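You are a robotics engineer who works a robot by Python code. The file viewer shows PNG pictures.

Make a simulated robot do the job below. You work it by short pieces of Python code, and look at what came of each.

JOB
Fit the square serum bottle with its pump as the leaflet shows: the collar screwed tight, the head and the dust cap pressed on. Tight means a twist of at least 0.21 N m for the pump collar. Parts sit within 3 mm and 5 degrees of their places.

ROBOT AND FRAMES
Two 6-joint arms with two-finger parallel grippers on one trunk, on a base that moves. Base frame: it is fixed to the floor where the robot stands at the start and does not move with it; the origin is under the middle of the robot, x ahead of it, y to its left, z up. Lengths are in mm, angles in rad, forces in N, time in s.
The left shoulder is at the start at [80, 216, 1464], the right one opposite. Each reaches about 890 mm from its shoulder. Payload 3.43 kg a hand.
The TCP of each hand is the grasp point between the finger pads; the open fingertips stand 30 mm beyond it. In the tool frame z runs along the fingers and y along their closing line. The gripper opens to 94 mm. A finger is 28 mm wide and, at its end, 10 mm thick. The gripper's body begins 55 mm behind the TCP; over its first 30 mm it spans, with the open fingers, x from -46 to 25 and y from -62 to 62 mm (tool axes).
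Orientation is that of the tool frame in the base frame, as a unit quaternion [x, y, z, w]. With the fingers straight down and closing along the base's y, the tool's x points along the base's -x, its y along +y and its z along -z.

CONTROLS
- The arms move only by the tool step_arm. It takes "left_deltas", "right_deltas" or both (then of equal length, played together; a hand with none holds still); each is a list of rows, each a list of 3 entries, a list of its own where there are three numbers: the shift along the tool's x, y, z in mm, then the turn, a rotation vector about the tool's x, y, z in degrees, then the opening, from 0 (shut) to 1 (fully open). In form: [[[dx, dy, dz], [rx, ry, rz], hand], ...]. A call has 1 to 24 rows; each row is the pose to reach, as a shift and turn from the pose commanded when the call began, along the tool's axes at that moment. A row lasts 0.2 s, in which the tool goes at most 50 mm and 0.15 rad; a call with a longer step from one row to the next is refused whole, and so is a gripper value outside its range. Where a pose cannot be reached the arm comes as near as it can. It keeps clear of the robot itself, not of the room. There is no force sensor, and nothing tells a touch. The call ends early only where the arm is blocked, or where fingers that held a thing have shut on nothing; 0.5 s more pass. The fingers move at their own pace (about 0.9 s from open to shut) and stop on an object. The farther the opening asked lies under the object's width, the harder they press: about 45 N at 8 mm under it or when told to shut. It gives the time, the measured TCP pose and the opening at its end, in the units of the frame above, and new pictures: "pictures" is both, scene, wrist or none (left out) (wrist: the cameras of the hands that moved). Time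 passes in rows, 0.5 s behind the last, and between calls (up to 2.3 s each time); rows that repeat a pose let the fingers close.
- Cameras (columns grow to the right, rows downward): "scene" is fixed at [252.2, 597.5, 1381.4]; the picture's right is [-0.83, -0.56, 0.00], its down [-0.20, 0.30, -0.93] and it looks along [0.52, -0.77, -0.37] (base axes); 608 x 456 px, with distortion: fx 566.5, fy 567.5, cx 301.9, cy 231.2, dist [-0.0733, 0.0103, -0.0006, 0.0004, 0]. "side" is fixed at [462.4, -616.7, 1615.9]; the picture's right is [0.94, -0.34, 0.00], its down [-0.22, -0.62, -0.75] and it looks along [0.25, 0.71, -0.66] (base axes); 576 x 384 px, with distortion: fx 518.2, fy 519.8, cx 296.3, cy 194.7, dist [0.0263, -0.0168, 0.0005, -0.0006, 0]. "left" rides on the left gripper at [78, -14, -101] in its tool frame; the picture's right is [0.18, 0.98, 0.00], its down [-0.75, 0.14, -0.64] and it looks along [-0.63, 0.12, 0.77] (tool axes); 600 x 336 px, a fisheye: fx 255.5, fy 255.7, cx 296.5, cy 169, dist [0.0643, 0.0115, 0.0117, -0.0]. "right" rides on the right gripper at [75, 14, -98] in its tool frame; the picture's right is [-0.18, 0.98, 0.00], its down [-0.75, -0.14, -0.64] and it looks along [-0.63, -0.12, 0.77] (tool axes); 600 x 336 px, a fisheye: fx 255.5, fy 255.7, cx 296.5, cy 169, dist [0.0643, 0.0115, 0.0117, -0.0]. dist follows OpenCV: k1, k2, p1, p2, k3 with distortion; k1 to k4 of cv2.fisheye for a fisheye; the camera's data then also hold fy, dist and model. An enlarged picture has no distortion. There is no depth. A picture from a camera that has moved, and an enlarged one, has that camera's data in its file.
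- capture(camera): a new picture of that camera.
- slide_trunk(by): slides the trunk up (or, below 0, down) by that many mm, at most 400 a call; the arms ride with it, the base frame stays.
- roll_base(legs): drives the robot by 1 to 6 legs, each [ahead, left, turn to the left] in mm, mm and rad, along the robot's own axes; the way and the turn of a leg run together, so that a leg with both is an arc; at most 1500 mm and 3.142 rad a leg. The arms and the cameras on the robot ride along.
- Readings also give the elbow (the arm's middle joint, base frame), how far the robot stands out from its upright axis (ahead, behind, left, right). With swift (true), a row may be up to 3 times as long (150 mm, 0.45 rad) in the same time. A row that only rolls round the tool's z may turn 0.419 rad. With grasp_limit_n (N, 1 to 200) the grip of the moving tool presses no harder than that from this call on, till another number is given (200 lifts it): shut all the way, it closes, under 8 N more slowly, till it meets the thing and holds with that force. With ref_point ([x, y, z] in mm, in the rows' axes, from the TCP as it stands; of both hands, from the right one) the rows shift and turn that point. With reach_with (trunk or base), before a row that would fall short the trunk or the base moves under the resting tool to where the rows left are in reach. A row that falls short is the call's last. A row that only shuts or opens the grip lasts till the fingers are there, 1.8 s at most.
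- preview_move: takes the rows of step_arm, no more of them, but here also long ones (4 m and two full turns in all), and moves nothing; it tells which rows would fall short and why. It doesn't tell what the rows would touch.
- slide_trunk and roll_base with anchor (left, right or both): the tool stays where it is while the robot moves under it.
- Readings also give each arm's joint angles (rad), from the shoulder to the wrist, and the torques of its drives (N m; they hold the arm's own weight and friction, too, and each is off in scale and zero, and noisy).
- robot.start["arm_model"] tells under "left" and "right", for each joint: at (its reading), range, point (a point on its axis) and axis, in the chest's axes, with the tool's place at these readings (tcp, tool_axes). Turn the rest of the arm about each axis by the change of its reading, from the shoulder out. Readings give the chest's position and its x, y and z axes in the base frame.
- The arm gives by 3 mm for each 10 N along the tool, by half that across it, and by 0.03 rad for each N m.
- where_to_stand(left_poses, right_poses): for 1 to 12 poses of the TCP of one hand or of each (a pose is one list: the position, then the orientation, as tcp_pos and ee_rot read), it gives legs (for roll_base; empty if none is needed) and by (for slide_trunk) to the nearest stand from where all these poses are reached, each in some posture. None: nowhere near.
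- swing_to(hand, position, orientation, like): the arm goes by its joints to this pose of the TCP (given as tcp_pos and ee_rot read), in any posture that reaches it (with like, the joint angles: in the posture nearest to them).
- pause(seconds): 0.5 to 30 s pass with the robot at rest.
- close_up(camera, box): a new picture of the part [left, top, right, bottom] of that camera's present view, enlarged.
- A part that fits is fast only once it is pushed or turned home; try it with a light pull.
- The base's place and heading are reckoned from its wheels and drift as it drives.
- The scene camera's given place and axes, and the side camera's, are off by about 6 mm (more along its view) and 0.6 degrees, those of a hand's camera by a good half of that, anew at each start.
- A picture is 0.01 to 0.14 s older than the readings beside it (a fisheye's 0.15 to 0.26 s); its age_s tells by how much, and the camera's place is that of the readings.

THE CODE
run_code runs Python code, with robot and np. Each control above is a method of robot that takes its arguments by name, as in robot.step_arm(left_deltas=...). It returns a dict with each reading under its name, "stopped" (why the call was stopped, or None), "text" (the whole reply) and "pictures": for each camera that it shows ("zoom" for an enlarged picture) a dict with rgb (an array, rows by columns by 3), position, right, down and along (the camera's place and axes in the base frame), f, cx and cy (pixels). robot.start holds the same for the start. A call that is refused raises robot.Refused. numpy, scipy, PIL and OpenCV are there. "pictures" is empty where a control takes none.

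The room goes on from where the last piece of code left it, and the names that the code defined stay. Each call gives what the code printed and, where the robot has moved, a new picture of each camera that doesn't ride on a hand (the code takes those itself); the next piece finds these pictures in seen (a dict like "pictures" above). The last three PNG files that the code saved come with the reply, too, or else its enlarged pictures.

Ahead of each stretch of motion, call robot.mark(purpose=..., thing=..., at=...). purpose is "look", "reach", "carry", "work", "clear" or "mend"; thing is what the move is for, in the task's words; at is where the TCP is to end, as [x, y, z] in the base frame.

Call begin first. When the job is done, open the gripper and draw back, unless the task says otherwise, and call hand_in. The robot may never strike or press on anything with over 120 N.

Request:
begin()

```text
The code runs in /workdir/runs/start0.
t: 0.0
left_tcp_pos: [446.3, 113.9, 998.5]
left_ee_rot: [0.0, 1.0, -0.001, 0.0]
left_opening: 94.2
left_joint angles: [-0.271, 0.108, 0.0, 1.888, 0.0, -1.997, 0.271]
left_joint torques: [-0.45, 7.84, 0.69, 3.52, -0.07, 0.0, 0.0]
left_elbow: [152.3, 196.1, 1108.5]
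right_tcp_pos: [471.8, -262.9, 999.9]
right_ee_rot: [0.0, 1.0, 0.0, 0.0]
right_opening: 93.9
right_joint angles: [0.122, 0.147, 0.0, 1.841, 0.0, -1.986, -0.122]
right_joint torques: [0.54, 11.97, -0.19, 8.27, 0.11, 0.08, -0.04]
right_elbow: [167.1, -226.2, 1110.8]
trunk travel left (down, up): [-795.0, 45.0]
robot x, y, heading: [-1.9, -1.7, -0.003]
stands out: [518.0, 332.0, 304.0, 326.0]
chest position: [0.7, 0.8, 1463.9]
chest axes: [[1.0, 0.0, -0.0002], [0.0, 1.0, 0.0], [0.0002, 0.0, 1.0]]
at 0 s; pictures: scene, side
```

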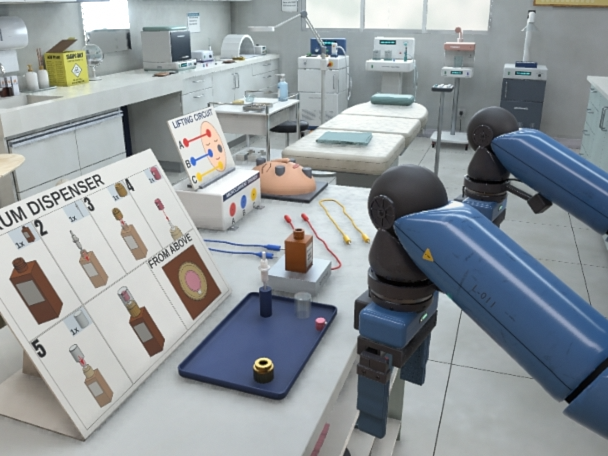

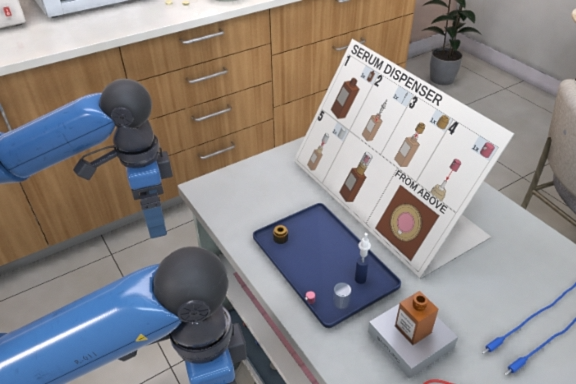

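```python
from PIL import Image
import cv2
print(robot.start.keys())
def save(p,name):
    Image.fromarray(p['rgb']).save(name)
r=robot.close_up(camera='side',box=[290,30,520,280]); save(r['pictures']['zoom'],'a.png'); print(r['text']); print({k:v for k,v in r['pictures']['zoom'].items() if k!='rgb'}, r['pictures']['zoom']['rgb'].shape)
r=robot.close_up(camera='scene',box=[0,140,240,440]); save(r['pictures']['zoom'],'b.png')
r=robot.close_up(camera='scene',box=[170,210,370,410]); save(r['pictures']['zoom'],'c.png')
print(robot.start['arm_model'])
```

```text
dict_keys(['stopped', 'text', 't', 'left_tcp_pos', 'left_ee_rot', 'left_opening', 'left_joint angles', 'left_joint torques', 'left_elbow', 'right_tcp_pos', 'right_ee_rot', 'right_opening', 'right_joint angles', 'right_joint torques', 'right_elbow', 'trunk travel left (down, up)', 'robot x, y, heading', 'stands out', 'chest position', 'chest axes', 'pictures', 'arm_model'])
1.54 times; it has an f, cx and cy of its own
{'position': array([ 462.4, -616.7, 1615.9]), 'right': array([ 0.942 , -0.3356,  0.    ]), 'down': array([-0.2212, -0.6208, -0.7522]), 'along': array([ 0.2525,  0.7085, -0.659 ]), 'f': 799.8, 'cx': 121.7, 'cy': 252.9, 'age_s': 0.107} (384, 576, 3)
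{'left': {'at': [-0.27088, 0.10786, 0.0, 1.8888, 0.0, -1.99683, 0.27088], 'range': [[-1.8675, 1.8675], [-1.15192, 2.16421], [0.0, 0.0], [0.03491, 2.56563], [-2.86234, 2.86234], [-2.00713, 2.00713], [-3.00197, 3.00197]], 'point': [[79.7, 215.7, 102.1], [79.7, 215.7, 0.2], [91.0, 212.5, -107.9], [152.9, 195.4, -356.1], [256.7, 166.5, -347.8], [446.2, 113.9, -258.5], [446.2, 113.9, -328.5]], 'axis': [[-0.0002, 0.0, 1.0], [-0.2676, -0.9635, 0.0], [0.0, 0.0, 0.0], [-0.2676, -0.9635, 0.0], [-0.8773, 0.2437, -0.4134], [-0.2676, -0.9635, -0.0001], [-0.0002, 0.0, 1.0]], 'slides': [False, False, False, False, False, False, False], 'tcp': [446.2, 113.9, -463.5], 'tool_axes': [[-1.0, 0.0, -0.0002], [0.0, 1.0, 0.0], [0.0002, 0.0, -1.0]]}, 'right': {'at': [0.12235, 0.14608, 0.0, 1.84045, 0.0, -1.98653, -0.12217], 'range': [[-1.8675, 1.8675], [-1.15192, 2.16421], [0.0, 0.0], [0.03491, 2.56563], [-2.86234, 2.86234], [-2.00713, 2.00713], [-3.00197, 3.00197]], 'point': [[79.7, -215.6, 102.1], [79.7, -215.6, 0.2], [95.4, -217.5, -107.3], [168.5, -226.5, -352.9], [275.6, -239.7, -345.7], [471.6, -263.8, -258.5], [471.6, -263.8, -328.5]], 'axis': [[0.0002, 0.0, -1.0], [-0.122, -0.9925, 0.0], [0.0, 0.0, 0.0], [-0.122, -0.9925, 0.0], [0.9079, -0.1116, 0.404], [-0.122, -0.9925, 0.0001], [0.0002, -0.0001, -1.0]], 'slides': [False, False, False, False, False, False, False], 'tcp': [471.7, -263.8, -463.5], 'tool_axes': [[-1.0, 0.0001, -0.0002], [0.0001, 1.0, -0.0001], [0.0002, -0.0001, -1.0]]}}
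at 0 s; pictures: a.png, b.png, c.png
```

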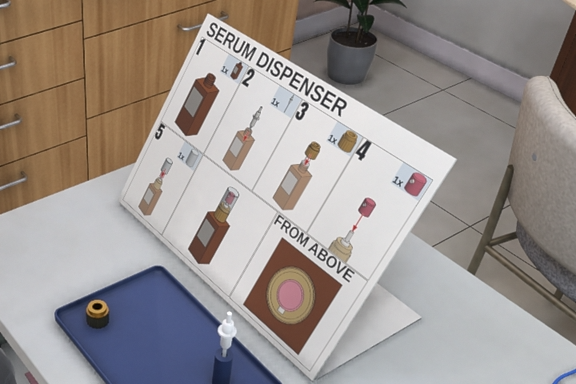

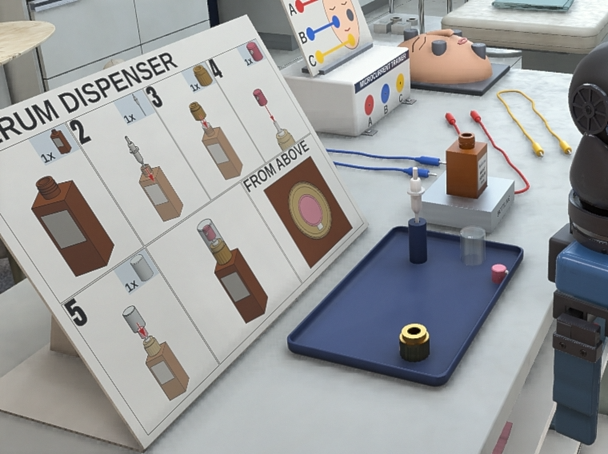

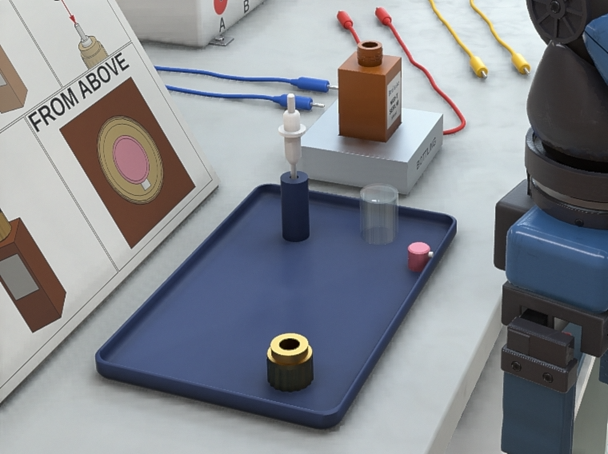

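```python
def zoom(cam,box,name=None):
    r=robot.close_up(camera=cam,box=box); p=r['pictures']['zoom']
    if name: save(p,name)
    return p
def mosaic(ps,name,cols=2):
    ims=[p['rgb'] if isinstance(p,dict) else p for p in ps]
    h=max(i.shape[0] for i in ims); w=max(i.shape[1] for i in ims)
    rows=(len(ims)+cols-1)//cols
    M=np.zeros((rows*h,cols*w,3),np.uint8)
    for k,i in enumerate(ims):
        M[(k//cols)*h:(k//cols)*h+i.shape[0],(k%cols)*w:(k%cols)*w+i.shape[1]]=i
    Image.fromarray(M).save(name)
mosaic([zoom('side',b) for b in [[320,55,420,150],[385,100,500,205],[295,115,390,210],[365,170,460,270]]],'a.png')
mosaic([zoom('scene',b) for b in [[0,195,120,330],[100,160,200,260],[40,280,175,410],[140,230,230,330]]],'b.png')
```

```text
at 0 s; pictures: a.png, b.png
```

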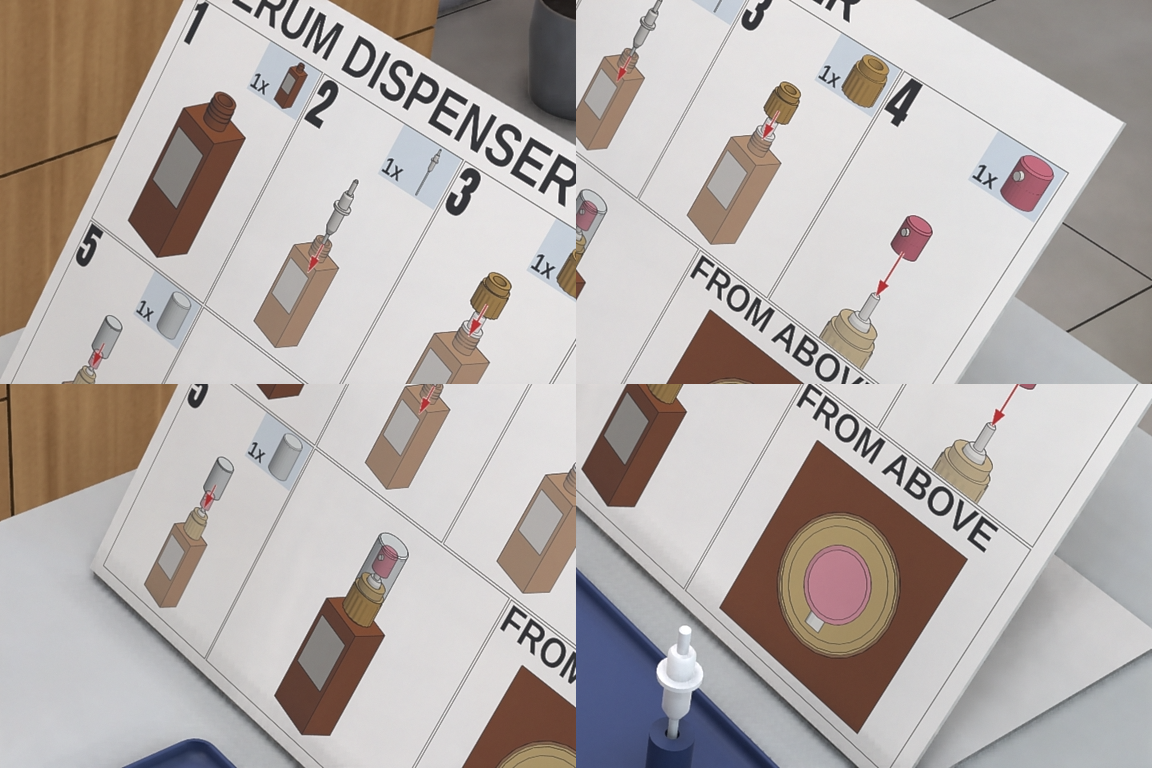

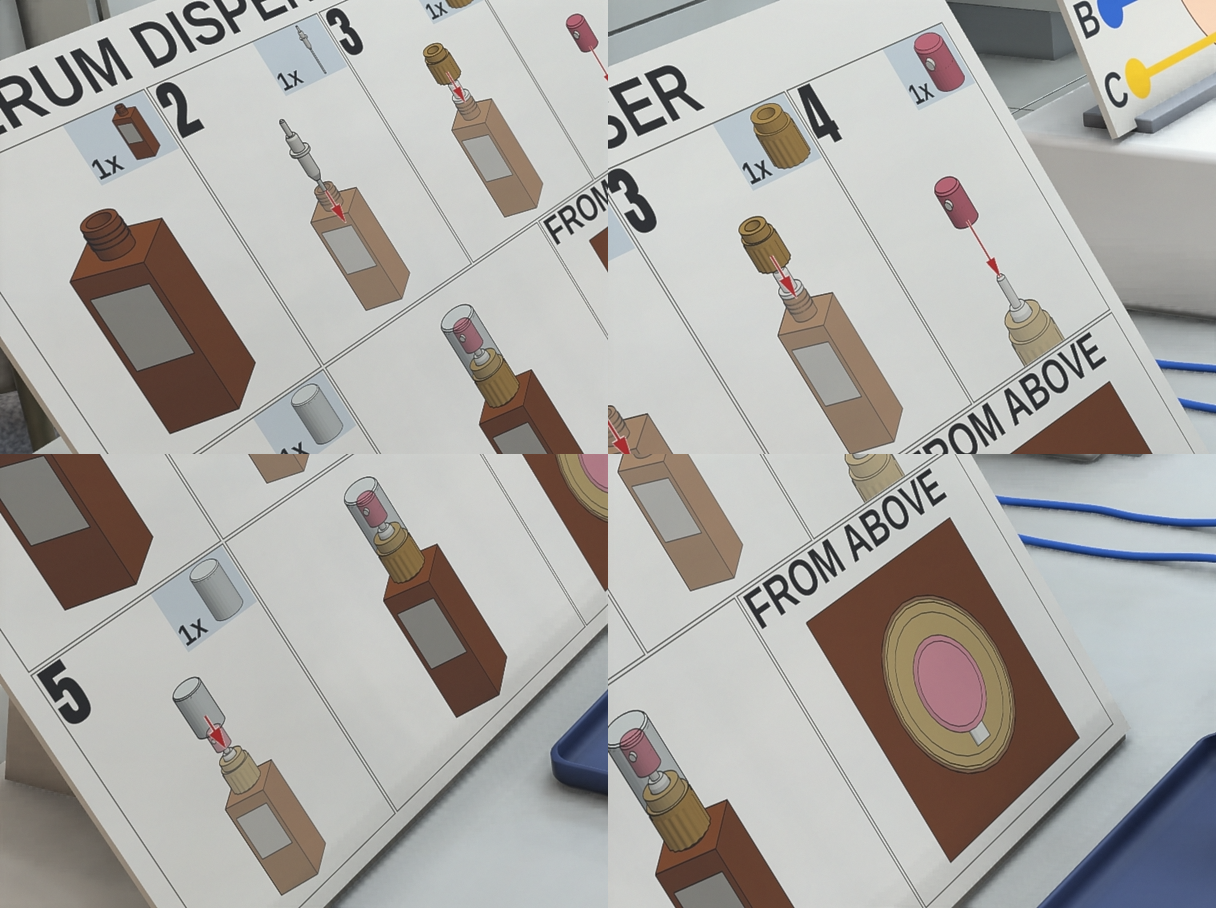

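```python
Z={}
Z['s_bot']=zoom('side',[365,280,465,375]); Z['s_pump']=zoom('side',[320,226,416,290]); Z['s_head']=zoom('side',[280,265,376,329]); Z['s_col']=zoom('side',[232,202,328,266])
mosaic([Z[k] for k in ['s_bot','s_pump','s_head','s_col']],'a.png')
Z['c_bot']=zoom('scene',[250,220,351,296]); Z['c_pump']=zoom('scene',[215,245,316,321]); Z['c_head']=zoom('scene',[260,275,361,351]); Z['c_col']=zoom('scene',[213,330,314,406])
mosaic([Z[k] for k in ['c_bot','c_pump','c_head','c_col']],'b.png')
for k in Z: print(k,Z[k]['f'],Z[k]['cx'],Z[k]['cy'],Z[k]['rgb'].shape)
ps=[robot.capture(camera=c)['pictures'][c] for c in ['left','right']]
mosaic(ps,'c.png',1)
for p in ps: print({k:v for k,v in p.items() if k!='rgb'})
```

```text
s_bot 2109.8 -193.9 -345.1 (384, 576, 3)
s_pump 3113.4 -142.5 -186.7 (384, 576, 3)
s_head 3113.4 97.6 -419.7 (384, 576, 3)
s_col 3110.7 385.5 -43.1 (384, 576, 3)
c_bot 3384.9 312.2 66.9 (454, 608, 3)
c_pump 3377.4 521.8 -82.4 (454, 608, 3)
c_head 3370.0 252.5 -260.1 (454, 608, 3)
c_col 3329.6 532.1 -581.2 (454, 608, 3)
{'position': array([ 367.1,  100.4, 1100. ]), 'right': array([-1.832e-01,  9.831e-01,  7.000e-04]), 'down': array([0.7539, 0.14  , 0.6419]), 'along': array([ 0.631 ,  0.1181, -0.7668]), 'f': 255.5, 'cx': 296.5, 'cy': 169.0, 'fy': 255.7, 'dist': array([ 0.0643,  0.0115,  0.0117, -0.    ]), 'model': 'fisheye', 'age_s': 0.211}
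{'position': array([ 396.1, -249.6, 1099.4]), 'right': array([ 1.847e-01,  9.828e-01, -4.000e-04]), 'down': array([ 0.7538, -0.1414,  0.6417]), 'along': array([ 0.6306, -0.1188, -0.767 ]), 'f': 255.5, 'cx': 296.5, 'cy': 169.0, 'fy': 255.7, 'dist': array([ 0.0643,  0.0115,  0.0117, -0.    ]), 'model': 'fisheye', 'age_s': 0.19}
at 0 s; pictures: a.png, b.png, c.png
```

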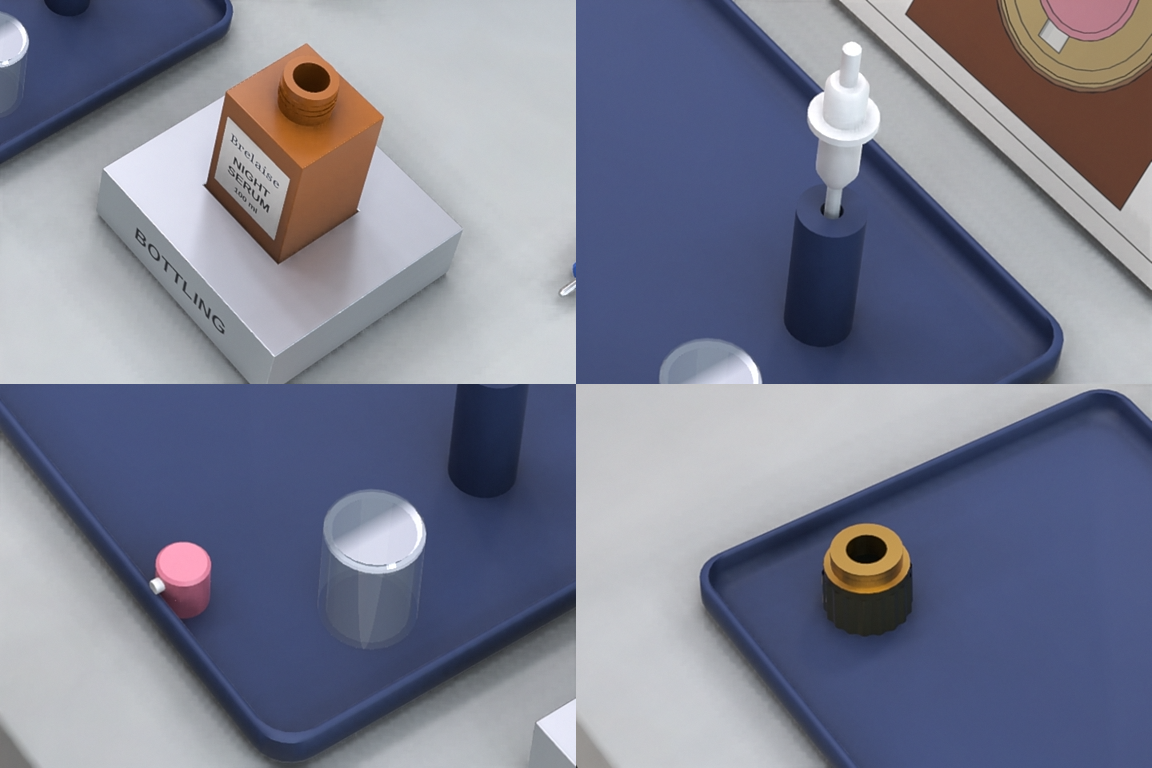

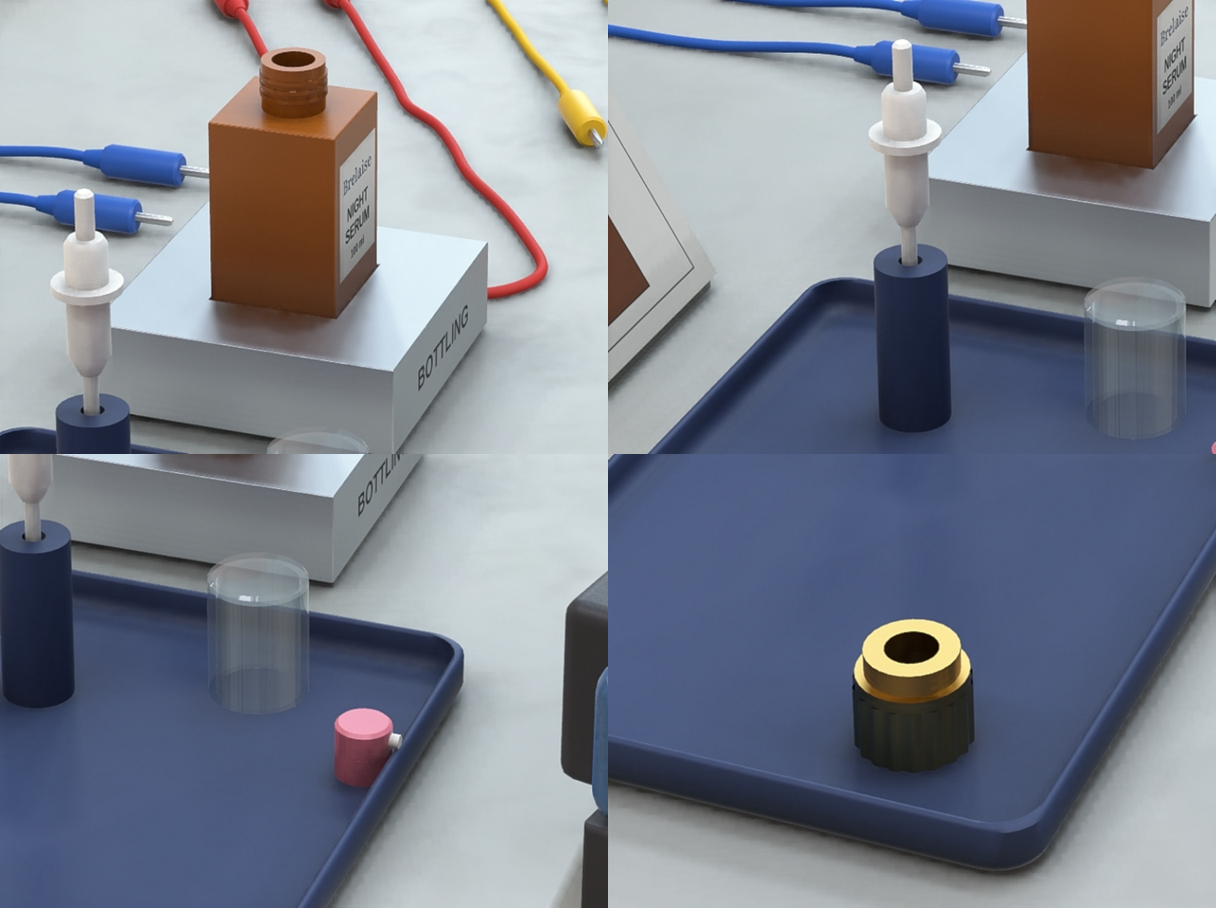

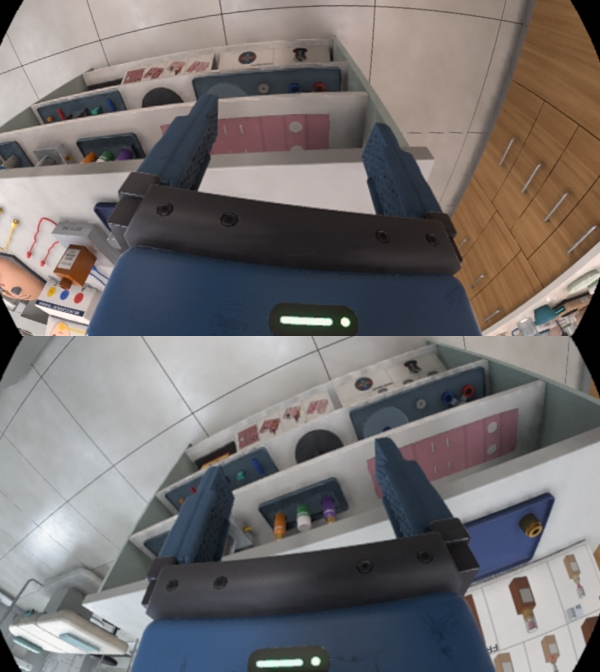

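```python
from scipy.spatial.transform import Rotation as Rot
def ray(p,uv):
    if p.get('model')=='fisheye':
        K=np.array([[p['f'],0,p['cx']],[0,p['fy'],p['cy']],[0,0,1]])
        x,y=cv2.fisheye.undistortPoints(np.array([[uv]],float),K,np.array(p['dist'],float))[0,0]
    elif 'dist' in p:
        K=np.array([[p['f'],0,p['cx']],[0,p['fy'],p['cy']],[0,0,1]])
        x,y=cv2.undistortPoints(np.array([[uv]],float),K,np.array(p['dist'],float))[0,0]
    else:
        x=(uv[0]-p['cx'])/p['f']; y=(uv[1]-p['cy'])/p['f']
    d=p['along']+x*p['right']+y*p['down']
    return np.array(p['position'],float),d/np.linalg.norm(d)
def tri(*rays):
    A=np.zeros((3,3));b=np.zeros(3)
    for o,d in rays:
        M=np.eye(3)-np.outer(d,d);A+=M;b+=M@o
    X=np.linalg.solve(A,b)
    return X,[round(float(np.linalg.norm(np.cross(X-o,d))),2) for o,d in rays]
def proj(p,X):
    v=np.atleast_2d(X)-p['position']
    c=np.stack([v@p['right'],v@p['down'],v@p['along']],1)
    if p.get('model')=='fisheye':
        K=np.array([[p['f'],0,p['cx']],[0,p['fy'],p['cy']],[0,0,1]])
        return cv2.fisheye.projectPoints(c[None],np.zeros(3),np.zeros(3),K,np.array(p['dist'],float))[0][0].squeeze()
    if 'dist' in p:
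        K=np.array([[p['f'],0,p['cx']],[0,p['fy'],p['cy']],[0,0,1]])
        return cv2.projectPoints(c,np.zeros(3),np.zeros(3),K,np.array(p['dist'],float))[0].squeeze()
    return np.stack([p['cx']+p['f']*c[:,0]/c[:,2],p['cy']+p['f']*c[:,1]/c[:,2]],1).squeeze()
def onz(r,z):
    o,d=r; return o+d*(z-o[2])/d[2]
np.set_printoptions(precision=2,suppress=True)
pts={
'bot -x+y':(('s_bot',(226,93)),('c_bot',(334,140))),
'bot -x-y':(('s_bot',(302,168)),('c_bot',(377,92))),
'bot +x+y':(('s_bot',(306,44)),('c_bot',(209,123))),
'neck':(('s_bot',(311,77)),('c_bot',(293,59))),
'blk -x+y':(('s_bot',(104,170)),('c_bot',(393,372))),
'blk -x-y':(('s_bot',(274,357)),('c_bot',(487,242))),
'botbase -x+y':(('s_bot',(207,184)),('c_bot',(335,317))),
'botbase -x-y':(('s_bot',(279,260)),('c_bot',(377,265))),
'stem top':(('s_pump',(852-576,48)),('c_pump',(902-608,44))),
'flange':(('s_pump',(844-576,116)),('c_pump',(905-608,134))),
'stand top':(('s_pump',(832-576,210)),('c_pump',(910-608,261))),
'head top':(('s_head',(183,563-384)),('c_head',(363,722-454))),
'nozzle':(('s_head',(155,587-384)),('c_head',(399,742-454))),
'cap top':(('s_head',(374,529-384)),('c_head',(258,577-454))),
'collar top':(('s_col',(866-576,549-384)),('c_col',(911-608,647-454))),
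}
for k,(a,b) in pts.items():
    print(k,*tri(ray(Z[a[0]],a[1]),ray(Z[b[0]],b[1])))
```

```text
bot -x+y [ 778.91 -209.59  974.48] [6.08, 6.08]
bot -x-y [ 788.58 -249.06  975.18] [6.03, 6.03]
bot +x+y [ 818.87 -199.03  974.36] [6.17, 6.17]
neck [ 803.87 -223.88  991.07] [6.19, 6.19]
blk -x+y [ 744.15 -189.17  913.6 ] [5.3, 5.3]
blk -x-y [ 767.48 -284.43  915.03] [5.9, 5.9]
botbase -x+y [ 778.91 -209.35  914.77] [5.22, 5.22]
botbase -x-y [ 788.72 -249.18  914.94] [5.32, 5.32]
stem top [ 779.29  -83.47 1002.1 ] [5.7, 5.7]
flange [779.34 -83.68 974.64] [5.53, 5.53]
stand top [779.1  -83.98 934.92] [5.32, 5.32]
head top [676.75 -98.51 901.4 ] [4.72, 4.72]
nozzle [ 666.98 -101.12  897.28] [4.29, 4.29]
cap top [ 725.79 -119.94  922.21] [5.14, 5.14]
collar top [674.44  60.61 909.68] [4.24, 4.24]
at 0 s; pictures: none, as the robot has not moved
```

```python
S0=robot.start['pictures']
print({k:v for k,v in S0['scene'].items() if k!='rgb'})
for uv in [(179,186),(320,380)]: print(onz(ray(S0['side'],uv),882))
for uv in [(300,455),(355,335)]: print(onz(ray(S0['scene'],uv),882))
Z['c_lf']=zoom('scene',[320,300,460,445]); Z['s_lf']=zoom('side',[70,140,220,240])
mosaic([Z['c_lf'],Z['s_lf']],'a.png')
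Z['r_f']=zoom('right',[140,80,480,270]); Z['l_b']=zoom('left',[30,200,150,300]);Z['r_c']=zoom('right',[470,150,580,230])
mosaic([Z['r_f'],Z['l_b'],Z['r_c']],'b.png')
for k in ['r_f','l_b','r_c']: print({k:v for k,v in Z[k].items() if k!='rgb'})
```

```text
{'position': array([ 252.2,  597.5, 1381.4]), 'right': array([-0.83, -0.56,  0.  ]), 'down': array([-0.2 ,  0.3 , -0.93]), 'along': array([ 0.52, -0.77, -0.37]), 'f': 566.5, 'cx': 301.9, 'cy': 231.2, 'fy': 567.5, 'dist': array([-0.07,  0.01, -0.  ,  0.  ,  0.  ]), 'model': 'radial', 'age_s': 0.103}
[511.6  285.59 882.  ]
[ 634.3  -242.17  882.  ]
[549.94 157.29 882.  ]
[ 626.81 -118.88  882.  ]
{'position': array([ 396.1, -249.6, 1099.4]), 'right': array([ 0.18,  0.98, -0.  ]), 'down': array([ 0.75, -0.14,  0.64]), 'along': array([ 0.63, -0.12, -0.77]), 'f': 378.4, 'cx': 269.6, 'cy': 288.2, 'age_s': 0.19}
{'position': array([ 367.1,  100.4, 1100. ]), 'right': array([-0.18,  0.98,  0.  ]), 'down': array([0.75, 0.14, 0.64]), 'along': array([ 0.63,  0.12, -0.77]), 'f': 631.1, 'cx': 998.3, 'cy': 12.5, 'age_s': 0.211}
{'position': array([ 396.1, -249.6, 1099.4]), 'right': array([ 0.18,  0.98, -0.  ]), 'down': array([ 0.75, -0.14,  0.64]), 'along': array([ 0.63, -0.12, -0.77]), 'f': 688.3, 'cx': -534.0, 'cy': 215.4, 'age_s': 0.19}
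at 0 s; pictures: a.png, b.png
```

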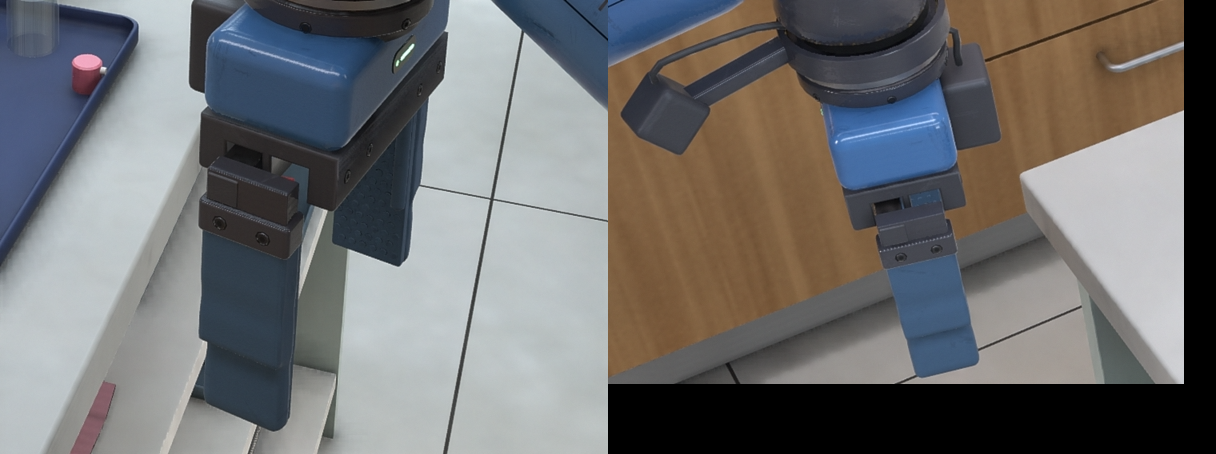

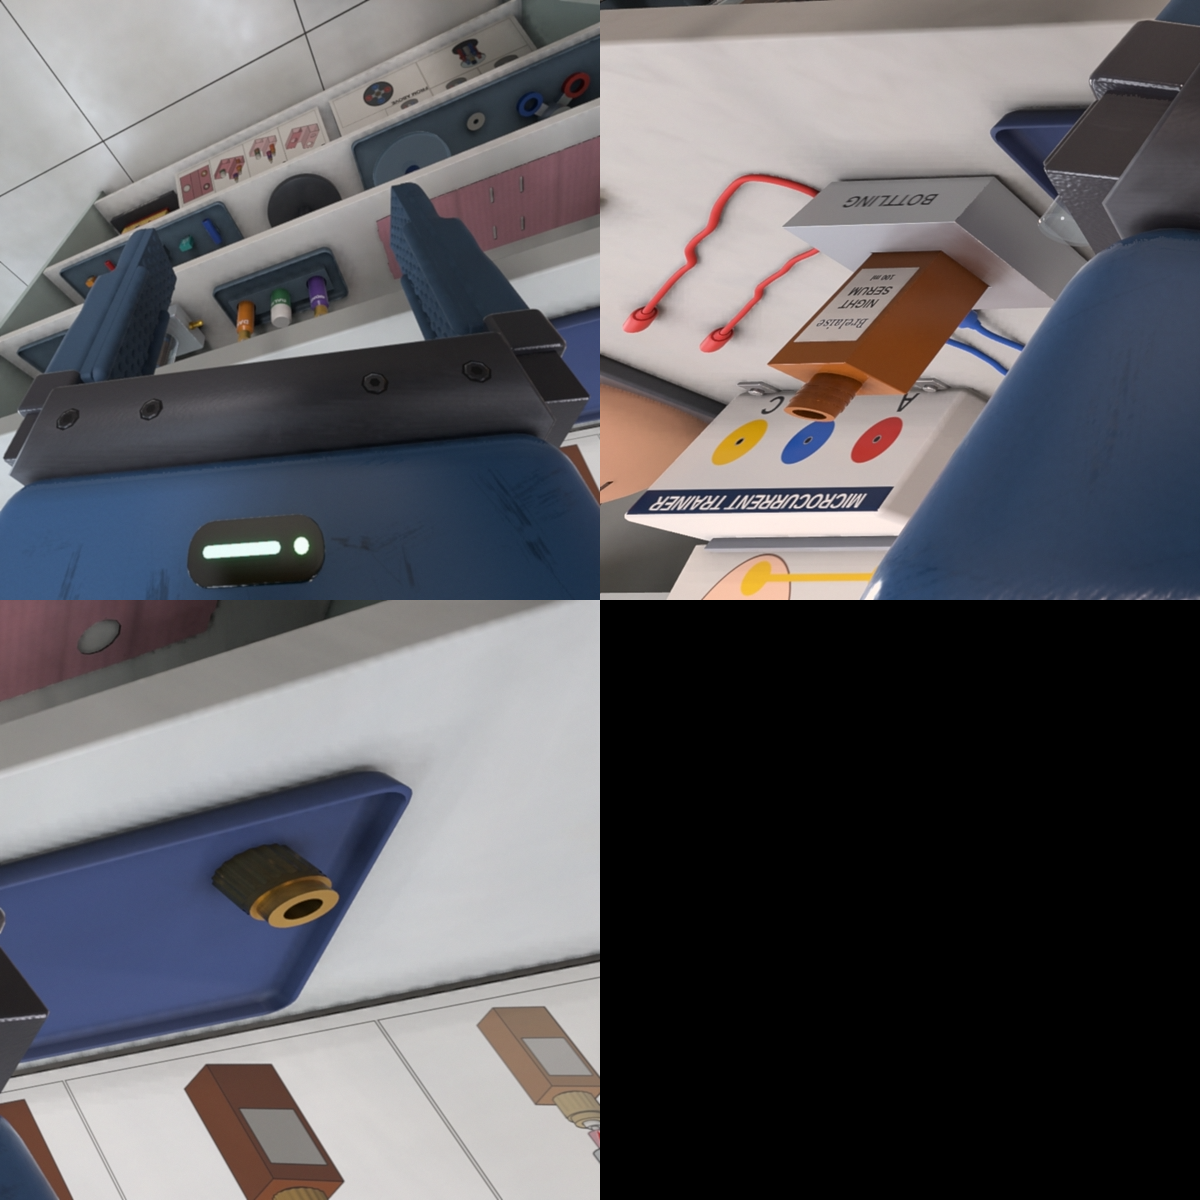

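```python
from scipy.optimize import least_squares
from scipy.ndimage import map_coordinates, gaussian_filter
def circ(c,r,n=72,R=None,a0=0,a1=2*np.pi):
    a=np.linspace(a0,a1,n,endpoint=False)
    v=np.stack([r*np.cos(a),r*np.sin(a),0*a],1)
    if R is not None: v=v@R.T
    return np.asarray(c)+v
def fitcirc(p,uv,z,r,w=(5,3,2),mask=None):
    im=gaussian_filter(p['rgb'].astype(float),(0.8,0.8,0))
    c=onz(ray(p,uv),z); x=np.array([c[0],c[1],r])
    for ww in w:
        P=proj(p,circ([x[0],x[1],z],x[2])); T=np.roll(P,-1,0)-np.roll(P,1,0); N=np.stack([T[:,1],-T[:,0]],1); N/=np.linalg.norm(N,axis=1)[:,None]
        s=np.arange(-ww,ww+.01,.1)
        Q=P[:,None]+s[None,:,None]*N[:,None]
        V=np.stack([map_coordinates(im[...,k],[Q[...,1],Q[...,0]],order=3,mode='nearest') for k in range(3)],-1)
        G=np.linalg.norm(np.gradient(V,axis=1),axis=-1)
        j=G.argmax(1); E=Q[np.arange(len(P)),j]; ok=(j>0)&(j<len(s)-1)
        if mask is not None: ok&=mask(P)
        f=lambda x:(((proj(p,circ([x[0],x[1],z],x[2]))-E)*N).sum(1))[ok]
        o=least_squares(f,x,loss='cauchy',f_scale=.4); x=o.x
    return proj(p,[x[0],x[1],z]),round(x[2],2),round(float(np.median(abs(o.fun))),2),int(ok.sum())
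def crop(p,c,h=60,s=5,curves=(),grid=True):
    x0=int(round(c[0]))-h;y0=int(round(c[1]))-h
    M=np.array([[s,0,-x0*s],[0,s,-y0*s]],float)
    im=cv2.warpAffine(p['rgb'],M,(int(2*h*s),int(2*h*s)),flags=cv2.INTER_CUBIC)
    for cu in curves:
        for q in np.atleast_2d(cu): cv2.circle(im,(int(round((q[0]-x0)*s)),int(round((q[1]-y0)*s))),1,(0,255,0),-1)
    if grid:
        st=20 if h<=90 else 50
        for u in range((x0//st+1)*st,x0+2*h,st):
            cv2.line(im,(int((u-x0)*s),0),(int((u-x0)*s),8),(255,0,0));cv2.putText(im,str(u),(int((u-x0)*s)-12,20),0,.4,(255,0,0))
        for v in range((y0//st+1)*st,y0+2*h,st):
            cv2.line(im,(0,int((v-y0)*s)),(8,int((v-y0)*s)),(255,0,0));cv2.putText(im,str(v),(10,int((v-y0)*s)+4),0,.4,(255,0,0))
    return im
print('neck',fitcirc(Z['s_bot'],(311,77),991,6.6),fitcirc(Z['c_bot'],(293,59),991,6.6))
print('col in',fitcirc(Z['s_col'],(290,165),910,6.6),fitcirc(Z['c_col'],(303,193),910,6.6),fitcirc(Z['r_c'],(304,308),910,6.6))
print('col out',fitcirc(Z['s_col'],(290,165),910,11.8),fitcirc(Z['c_col'],(303,193),910,11.8),fitcirc(Z['r_c'],(304,308),910,11.8))
print('cap',fitcirc(Z['s_head'],(374,146),922,14),fitcirc(Z['c_head'],(258,123),922,14))
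print('head',fitcirc(Z['s_head'],(183,180),901,7.5),fitcirc(Z['c_head'],(363,270),901,7.5))
Z['l_b2']=zoom('left',[45,218,115,295]); Z['r_l']=zoom('right',[470,200,590,335]); Z['s_l']=zoom('side',[285,100,400,215]); Z['c_l']=zoom('scene',[20,290,190,445])
mosaic([Z['l_b2'],Z['r_l'],Z['s_l'],Z['c_l']],'a.png')
```

```text
neck (array([310.99,  77.05]), np.float64(6.7), 0.01, 72) (array([292.92,  58.73]), np.float64(6.88), 0.1, 72)
col in (array([289.96, 164.79]), np.float64(6.52), 0.09, 72) (array([303.11, 193.05]), np.float64(6.7), 0.1, 72) (array([302.57, 308.76]), np.float64(6.14), 0.11, 72)
col out (array([289.97, 164.75]), np.float64(11.7), 0.1, 70) (array([303.14, 193.09]), np.float64(11.98), 0.11, 72) (array([302.65, 308.77]), np.float64(11.24), 0.01, 72)
cap (array([374.01, 147.74]), np.float64(14.39), 0.18, 62) (array([257.68, 122.6 ]), np.float64(14.8), 0.38, 70)
head (array([182.89, 179.72]), np.float64(7.9), 0.09, 69) (array([363.22, 270.07]), np.float64(8.15), 0.19, 70)
at 0 s; pictures: a.png
```

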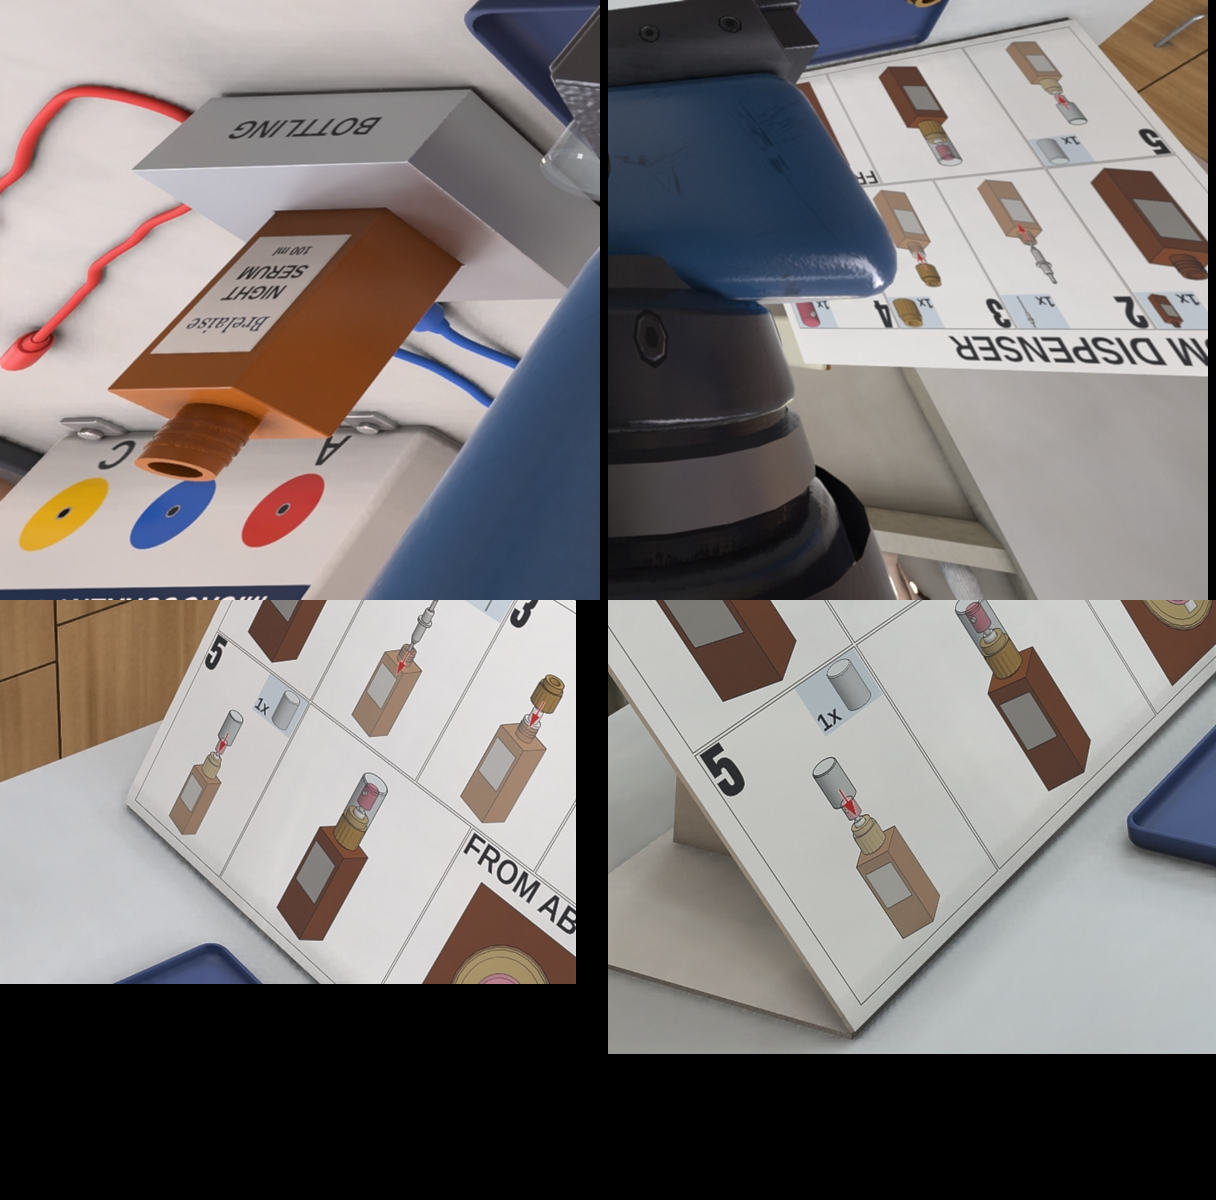

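```python
Z['c_lf1']=zoom('scene',[345,310,446,386]); Z['c_lf2']=zoom('scene',[340,368,441,444]); Z['s_lf1']=zoom('side',[105,180,201,244])
mosaic([Z['c_lf1'],Z['c_lf2'],Z['s_lf1']],'a.png')
Z['r_f1']=zoom('right',[140,120,290,270]); Z['r_f2']=zoom('right',[330,90,490,250]);Z['l_f1']=zoom('left',[110,80,270,240]); Z['l_f2']=zoom('left',[320,110,470,260])
mosaic([Z[k] for k in ['r_f1','r_f2','l_f1','l_f2']],'b.png')
Z['icon']=zoom('side',[385,85,415,108]);Z['icon2']=zoom('scene',[60,197,94,224]); print(Z['icon']['f'])
mosaic([crop(Z['icon'],(288,192),80,4),crop(Z['icon2'],(304,227),80,4)],'c.png')
```

```text
8115.6
at 0 s; pictures: a.png, b.png, c.png
```

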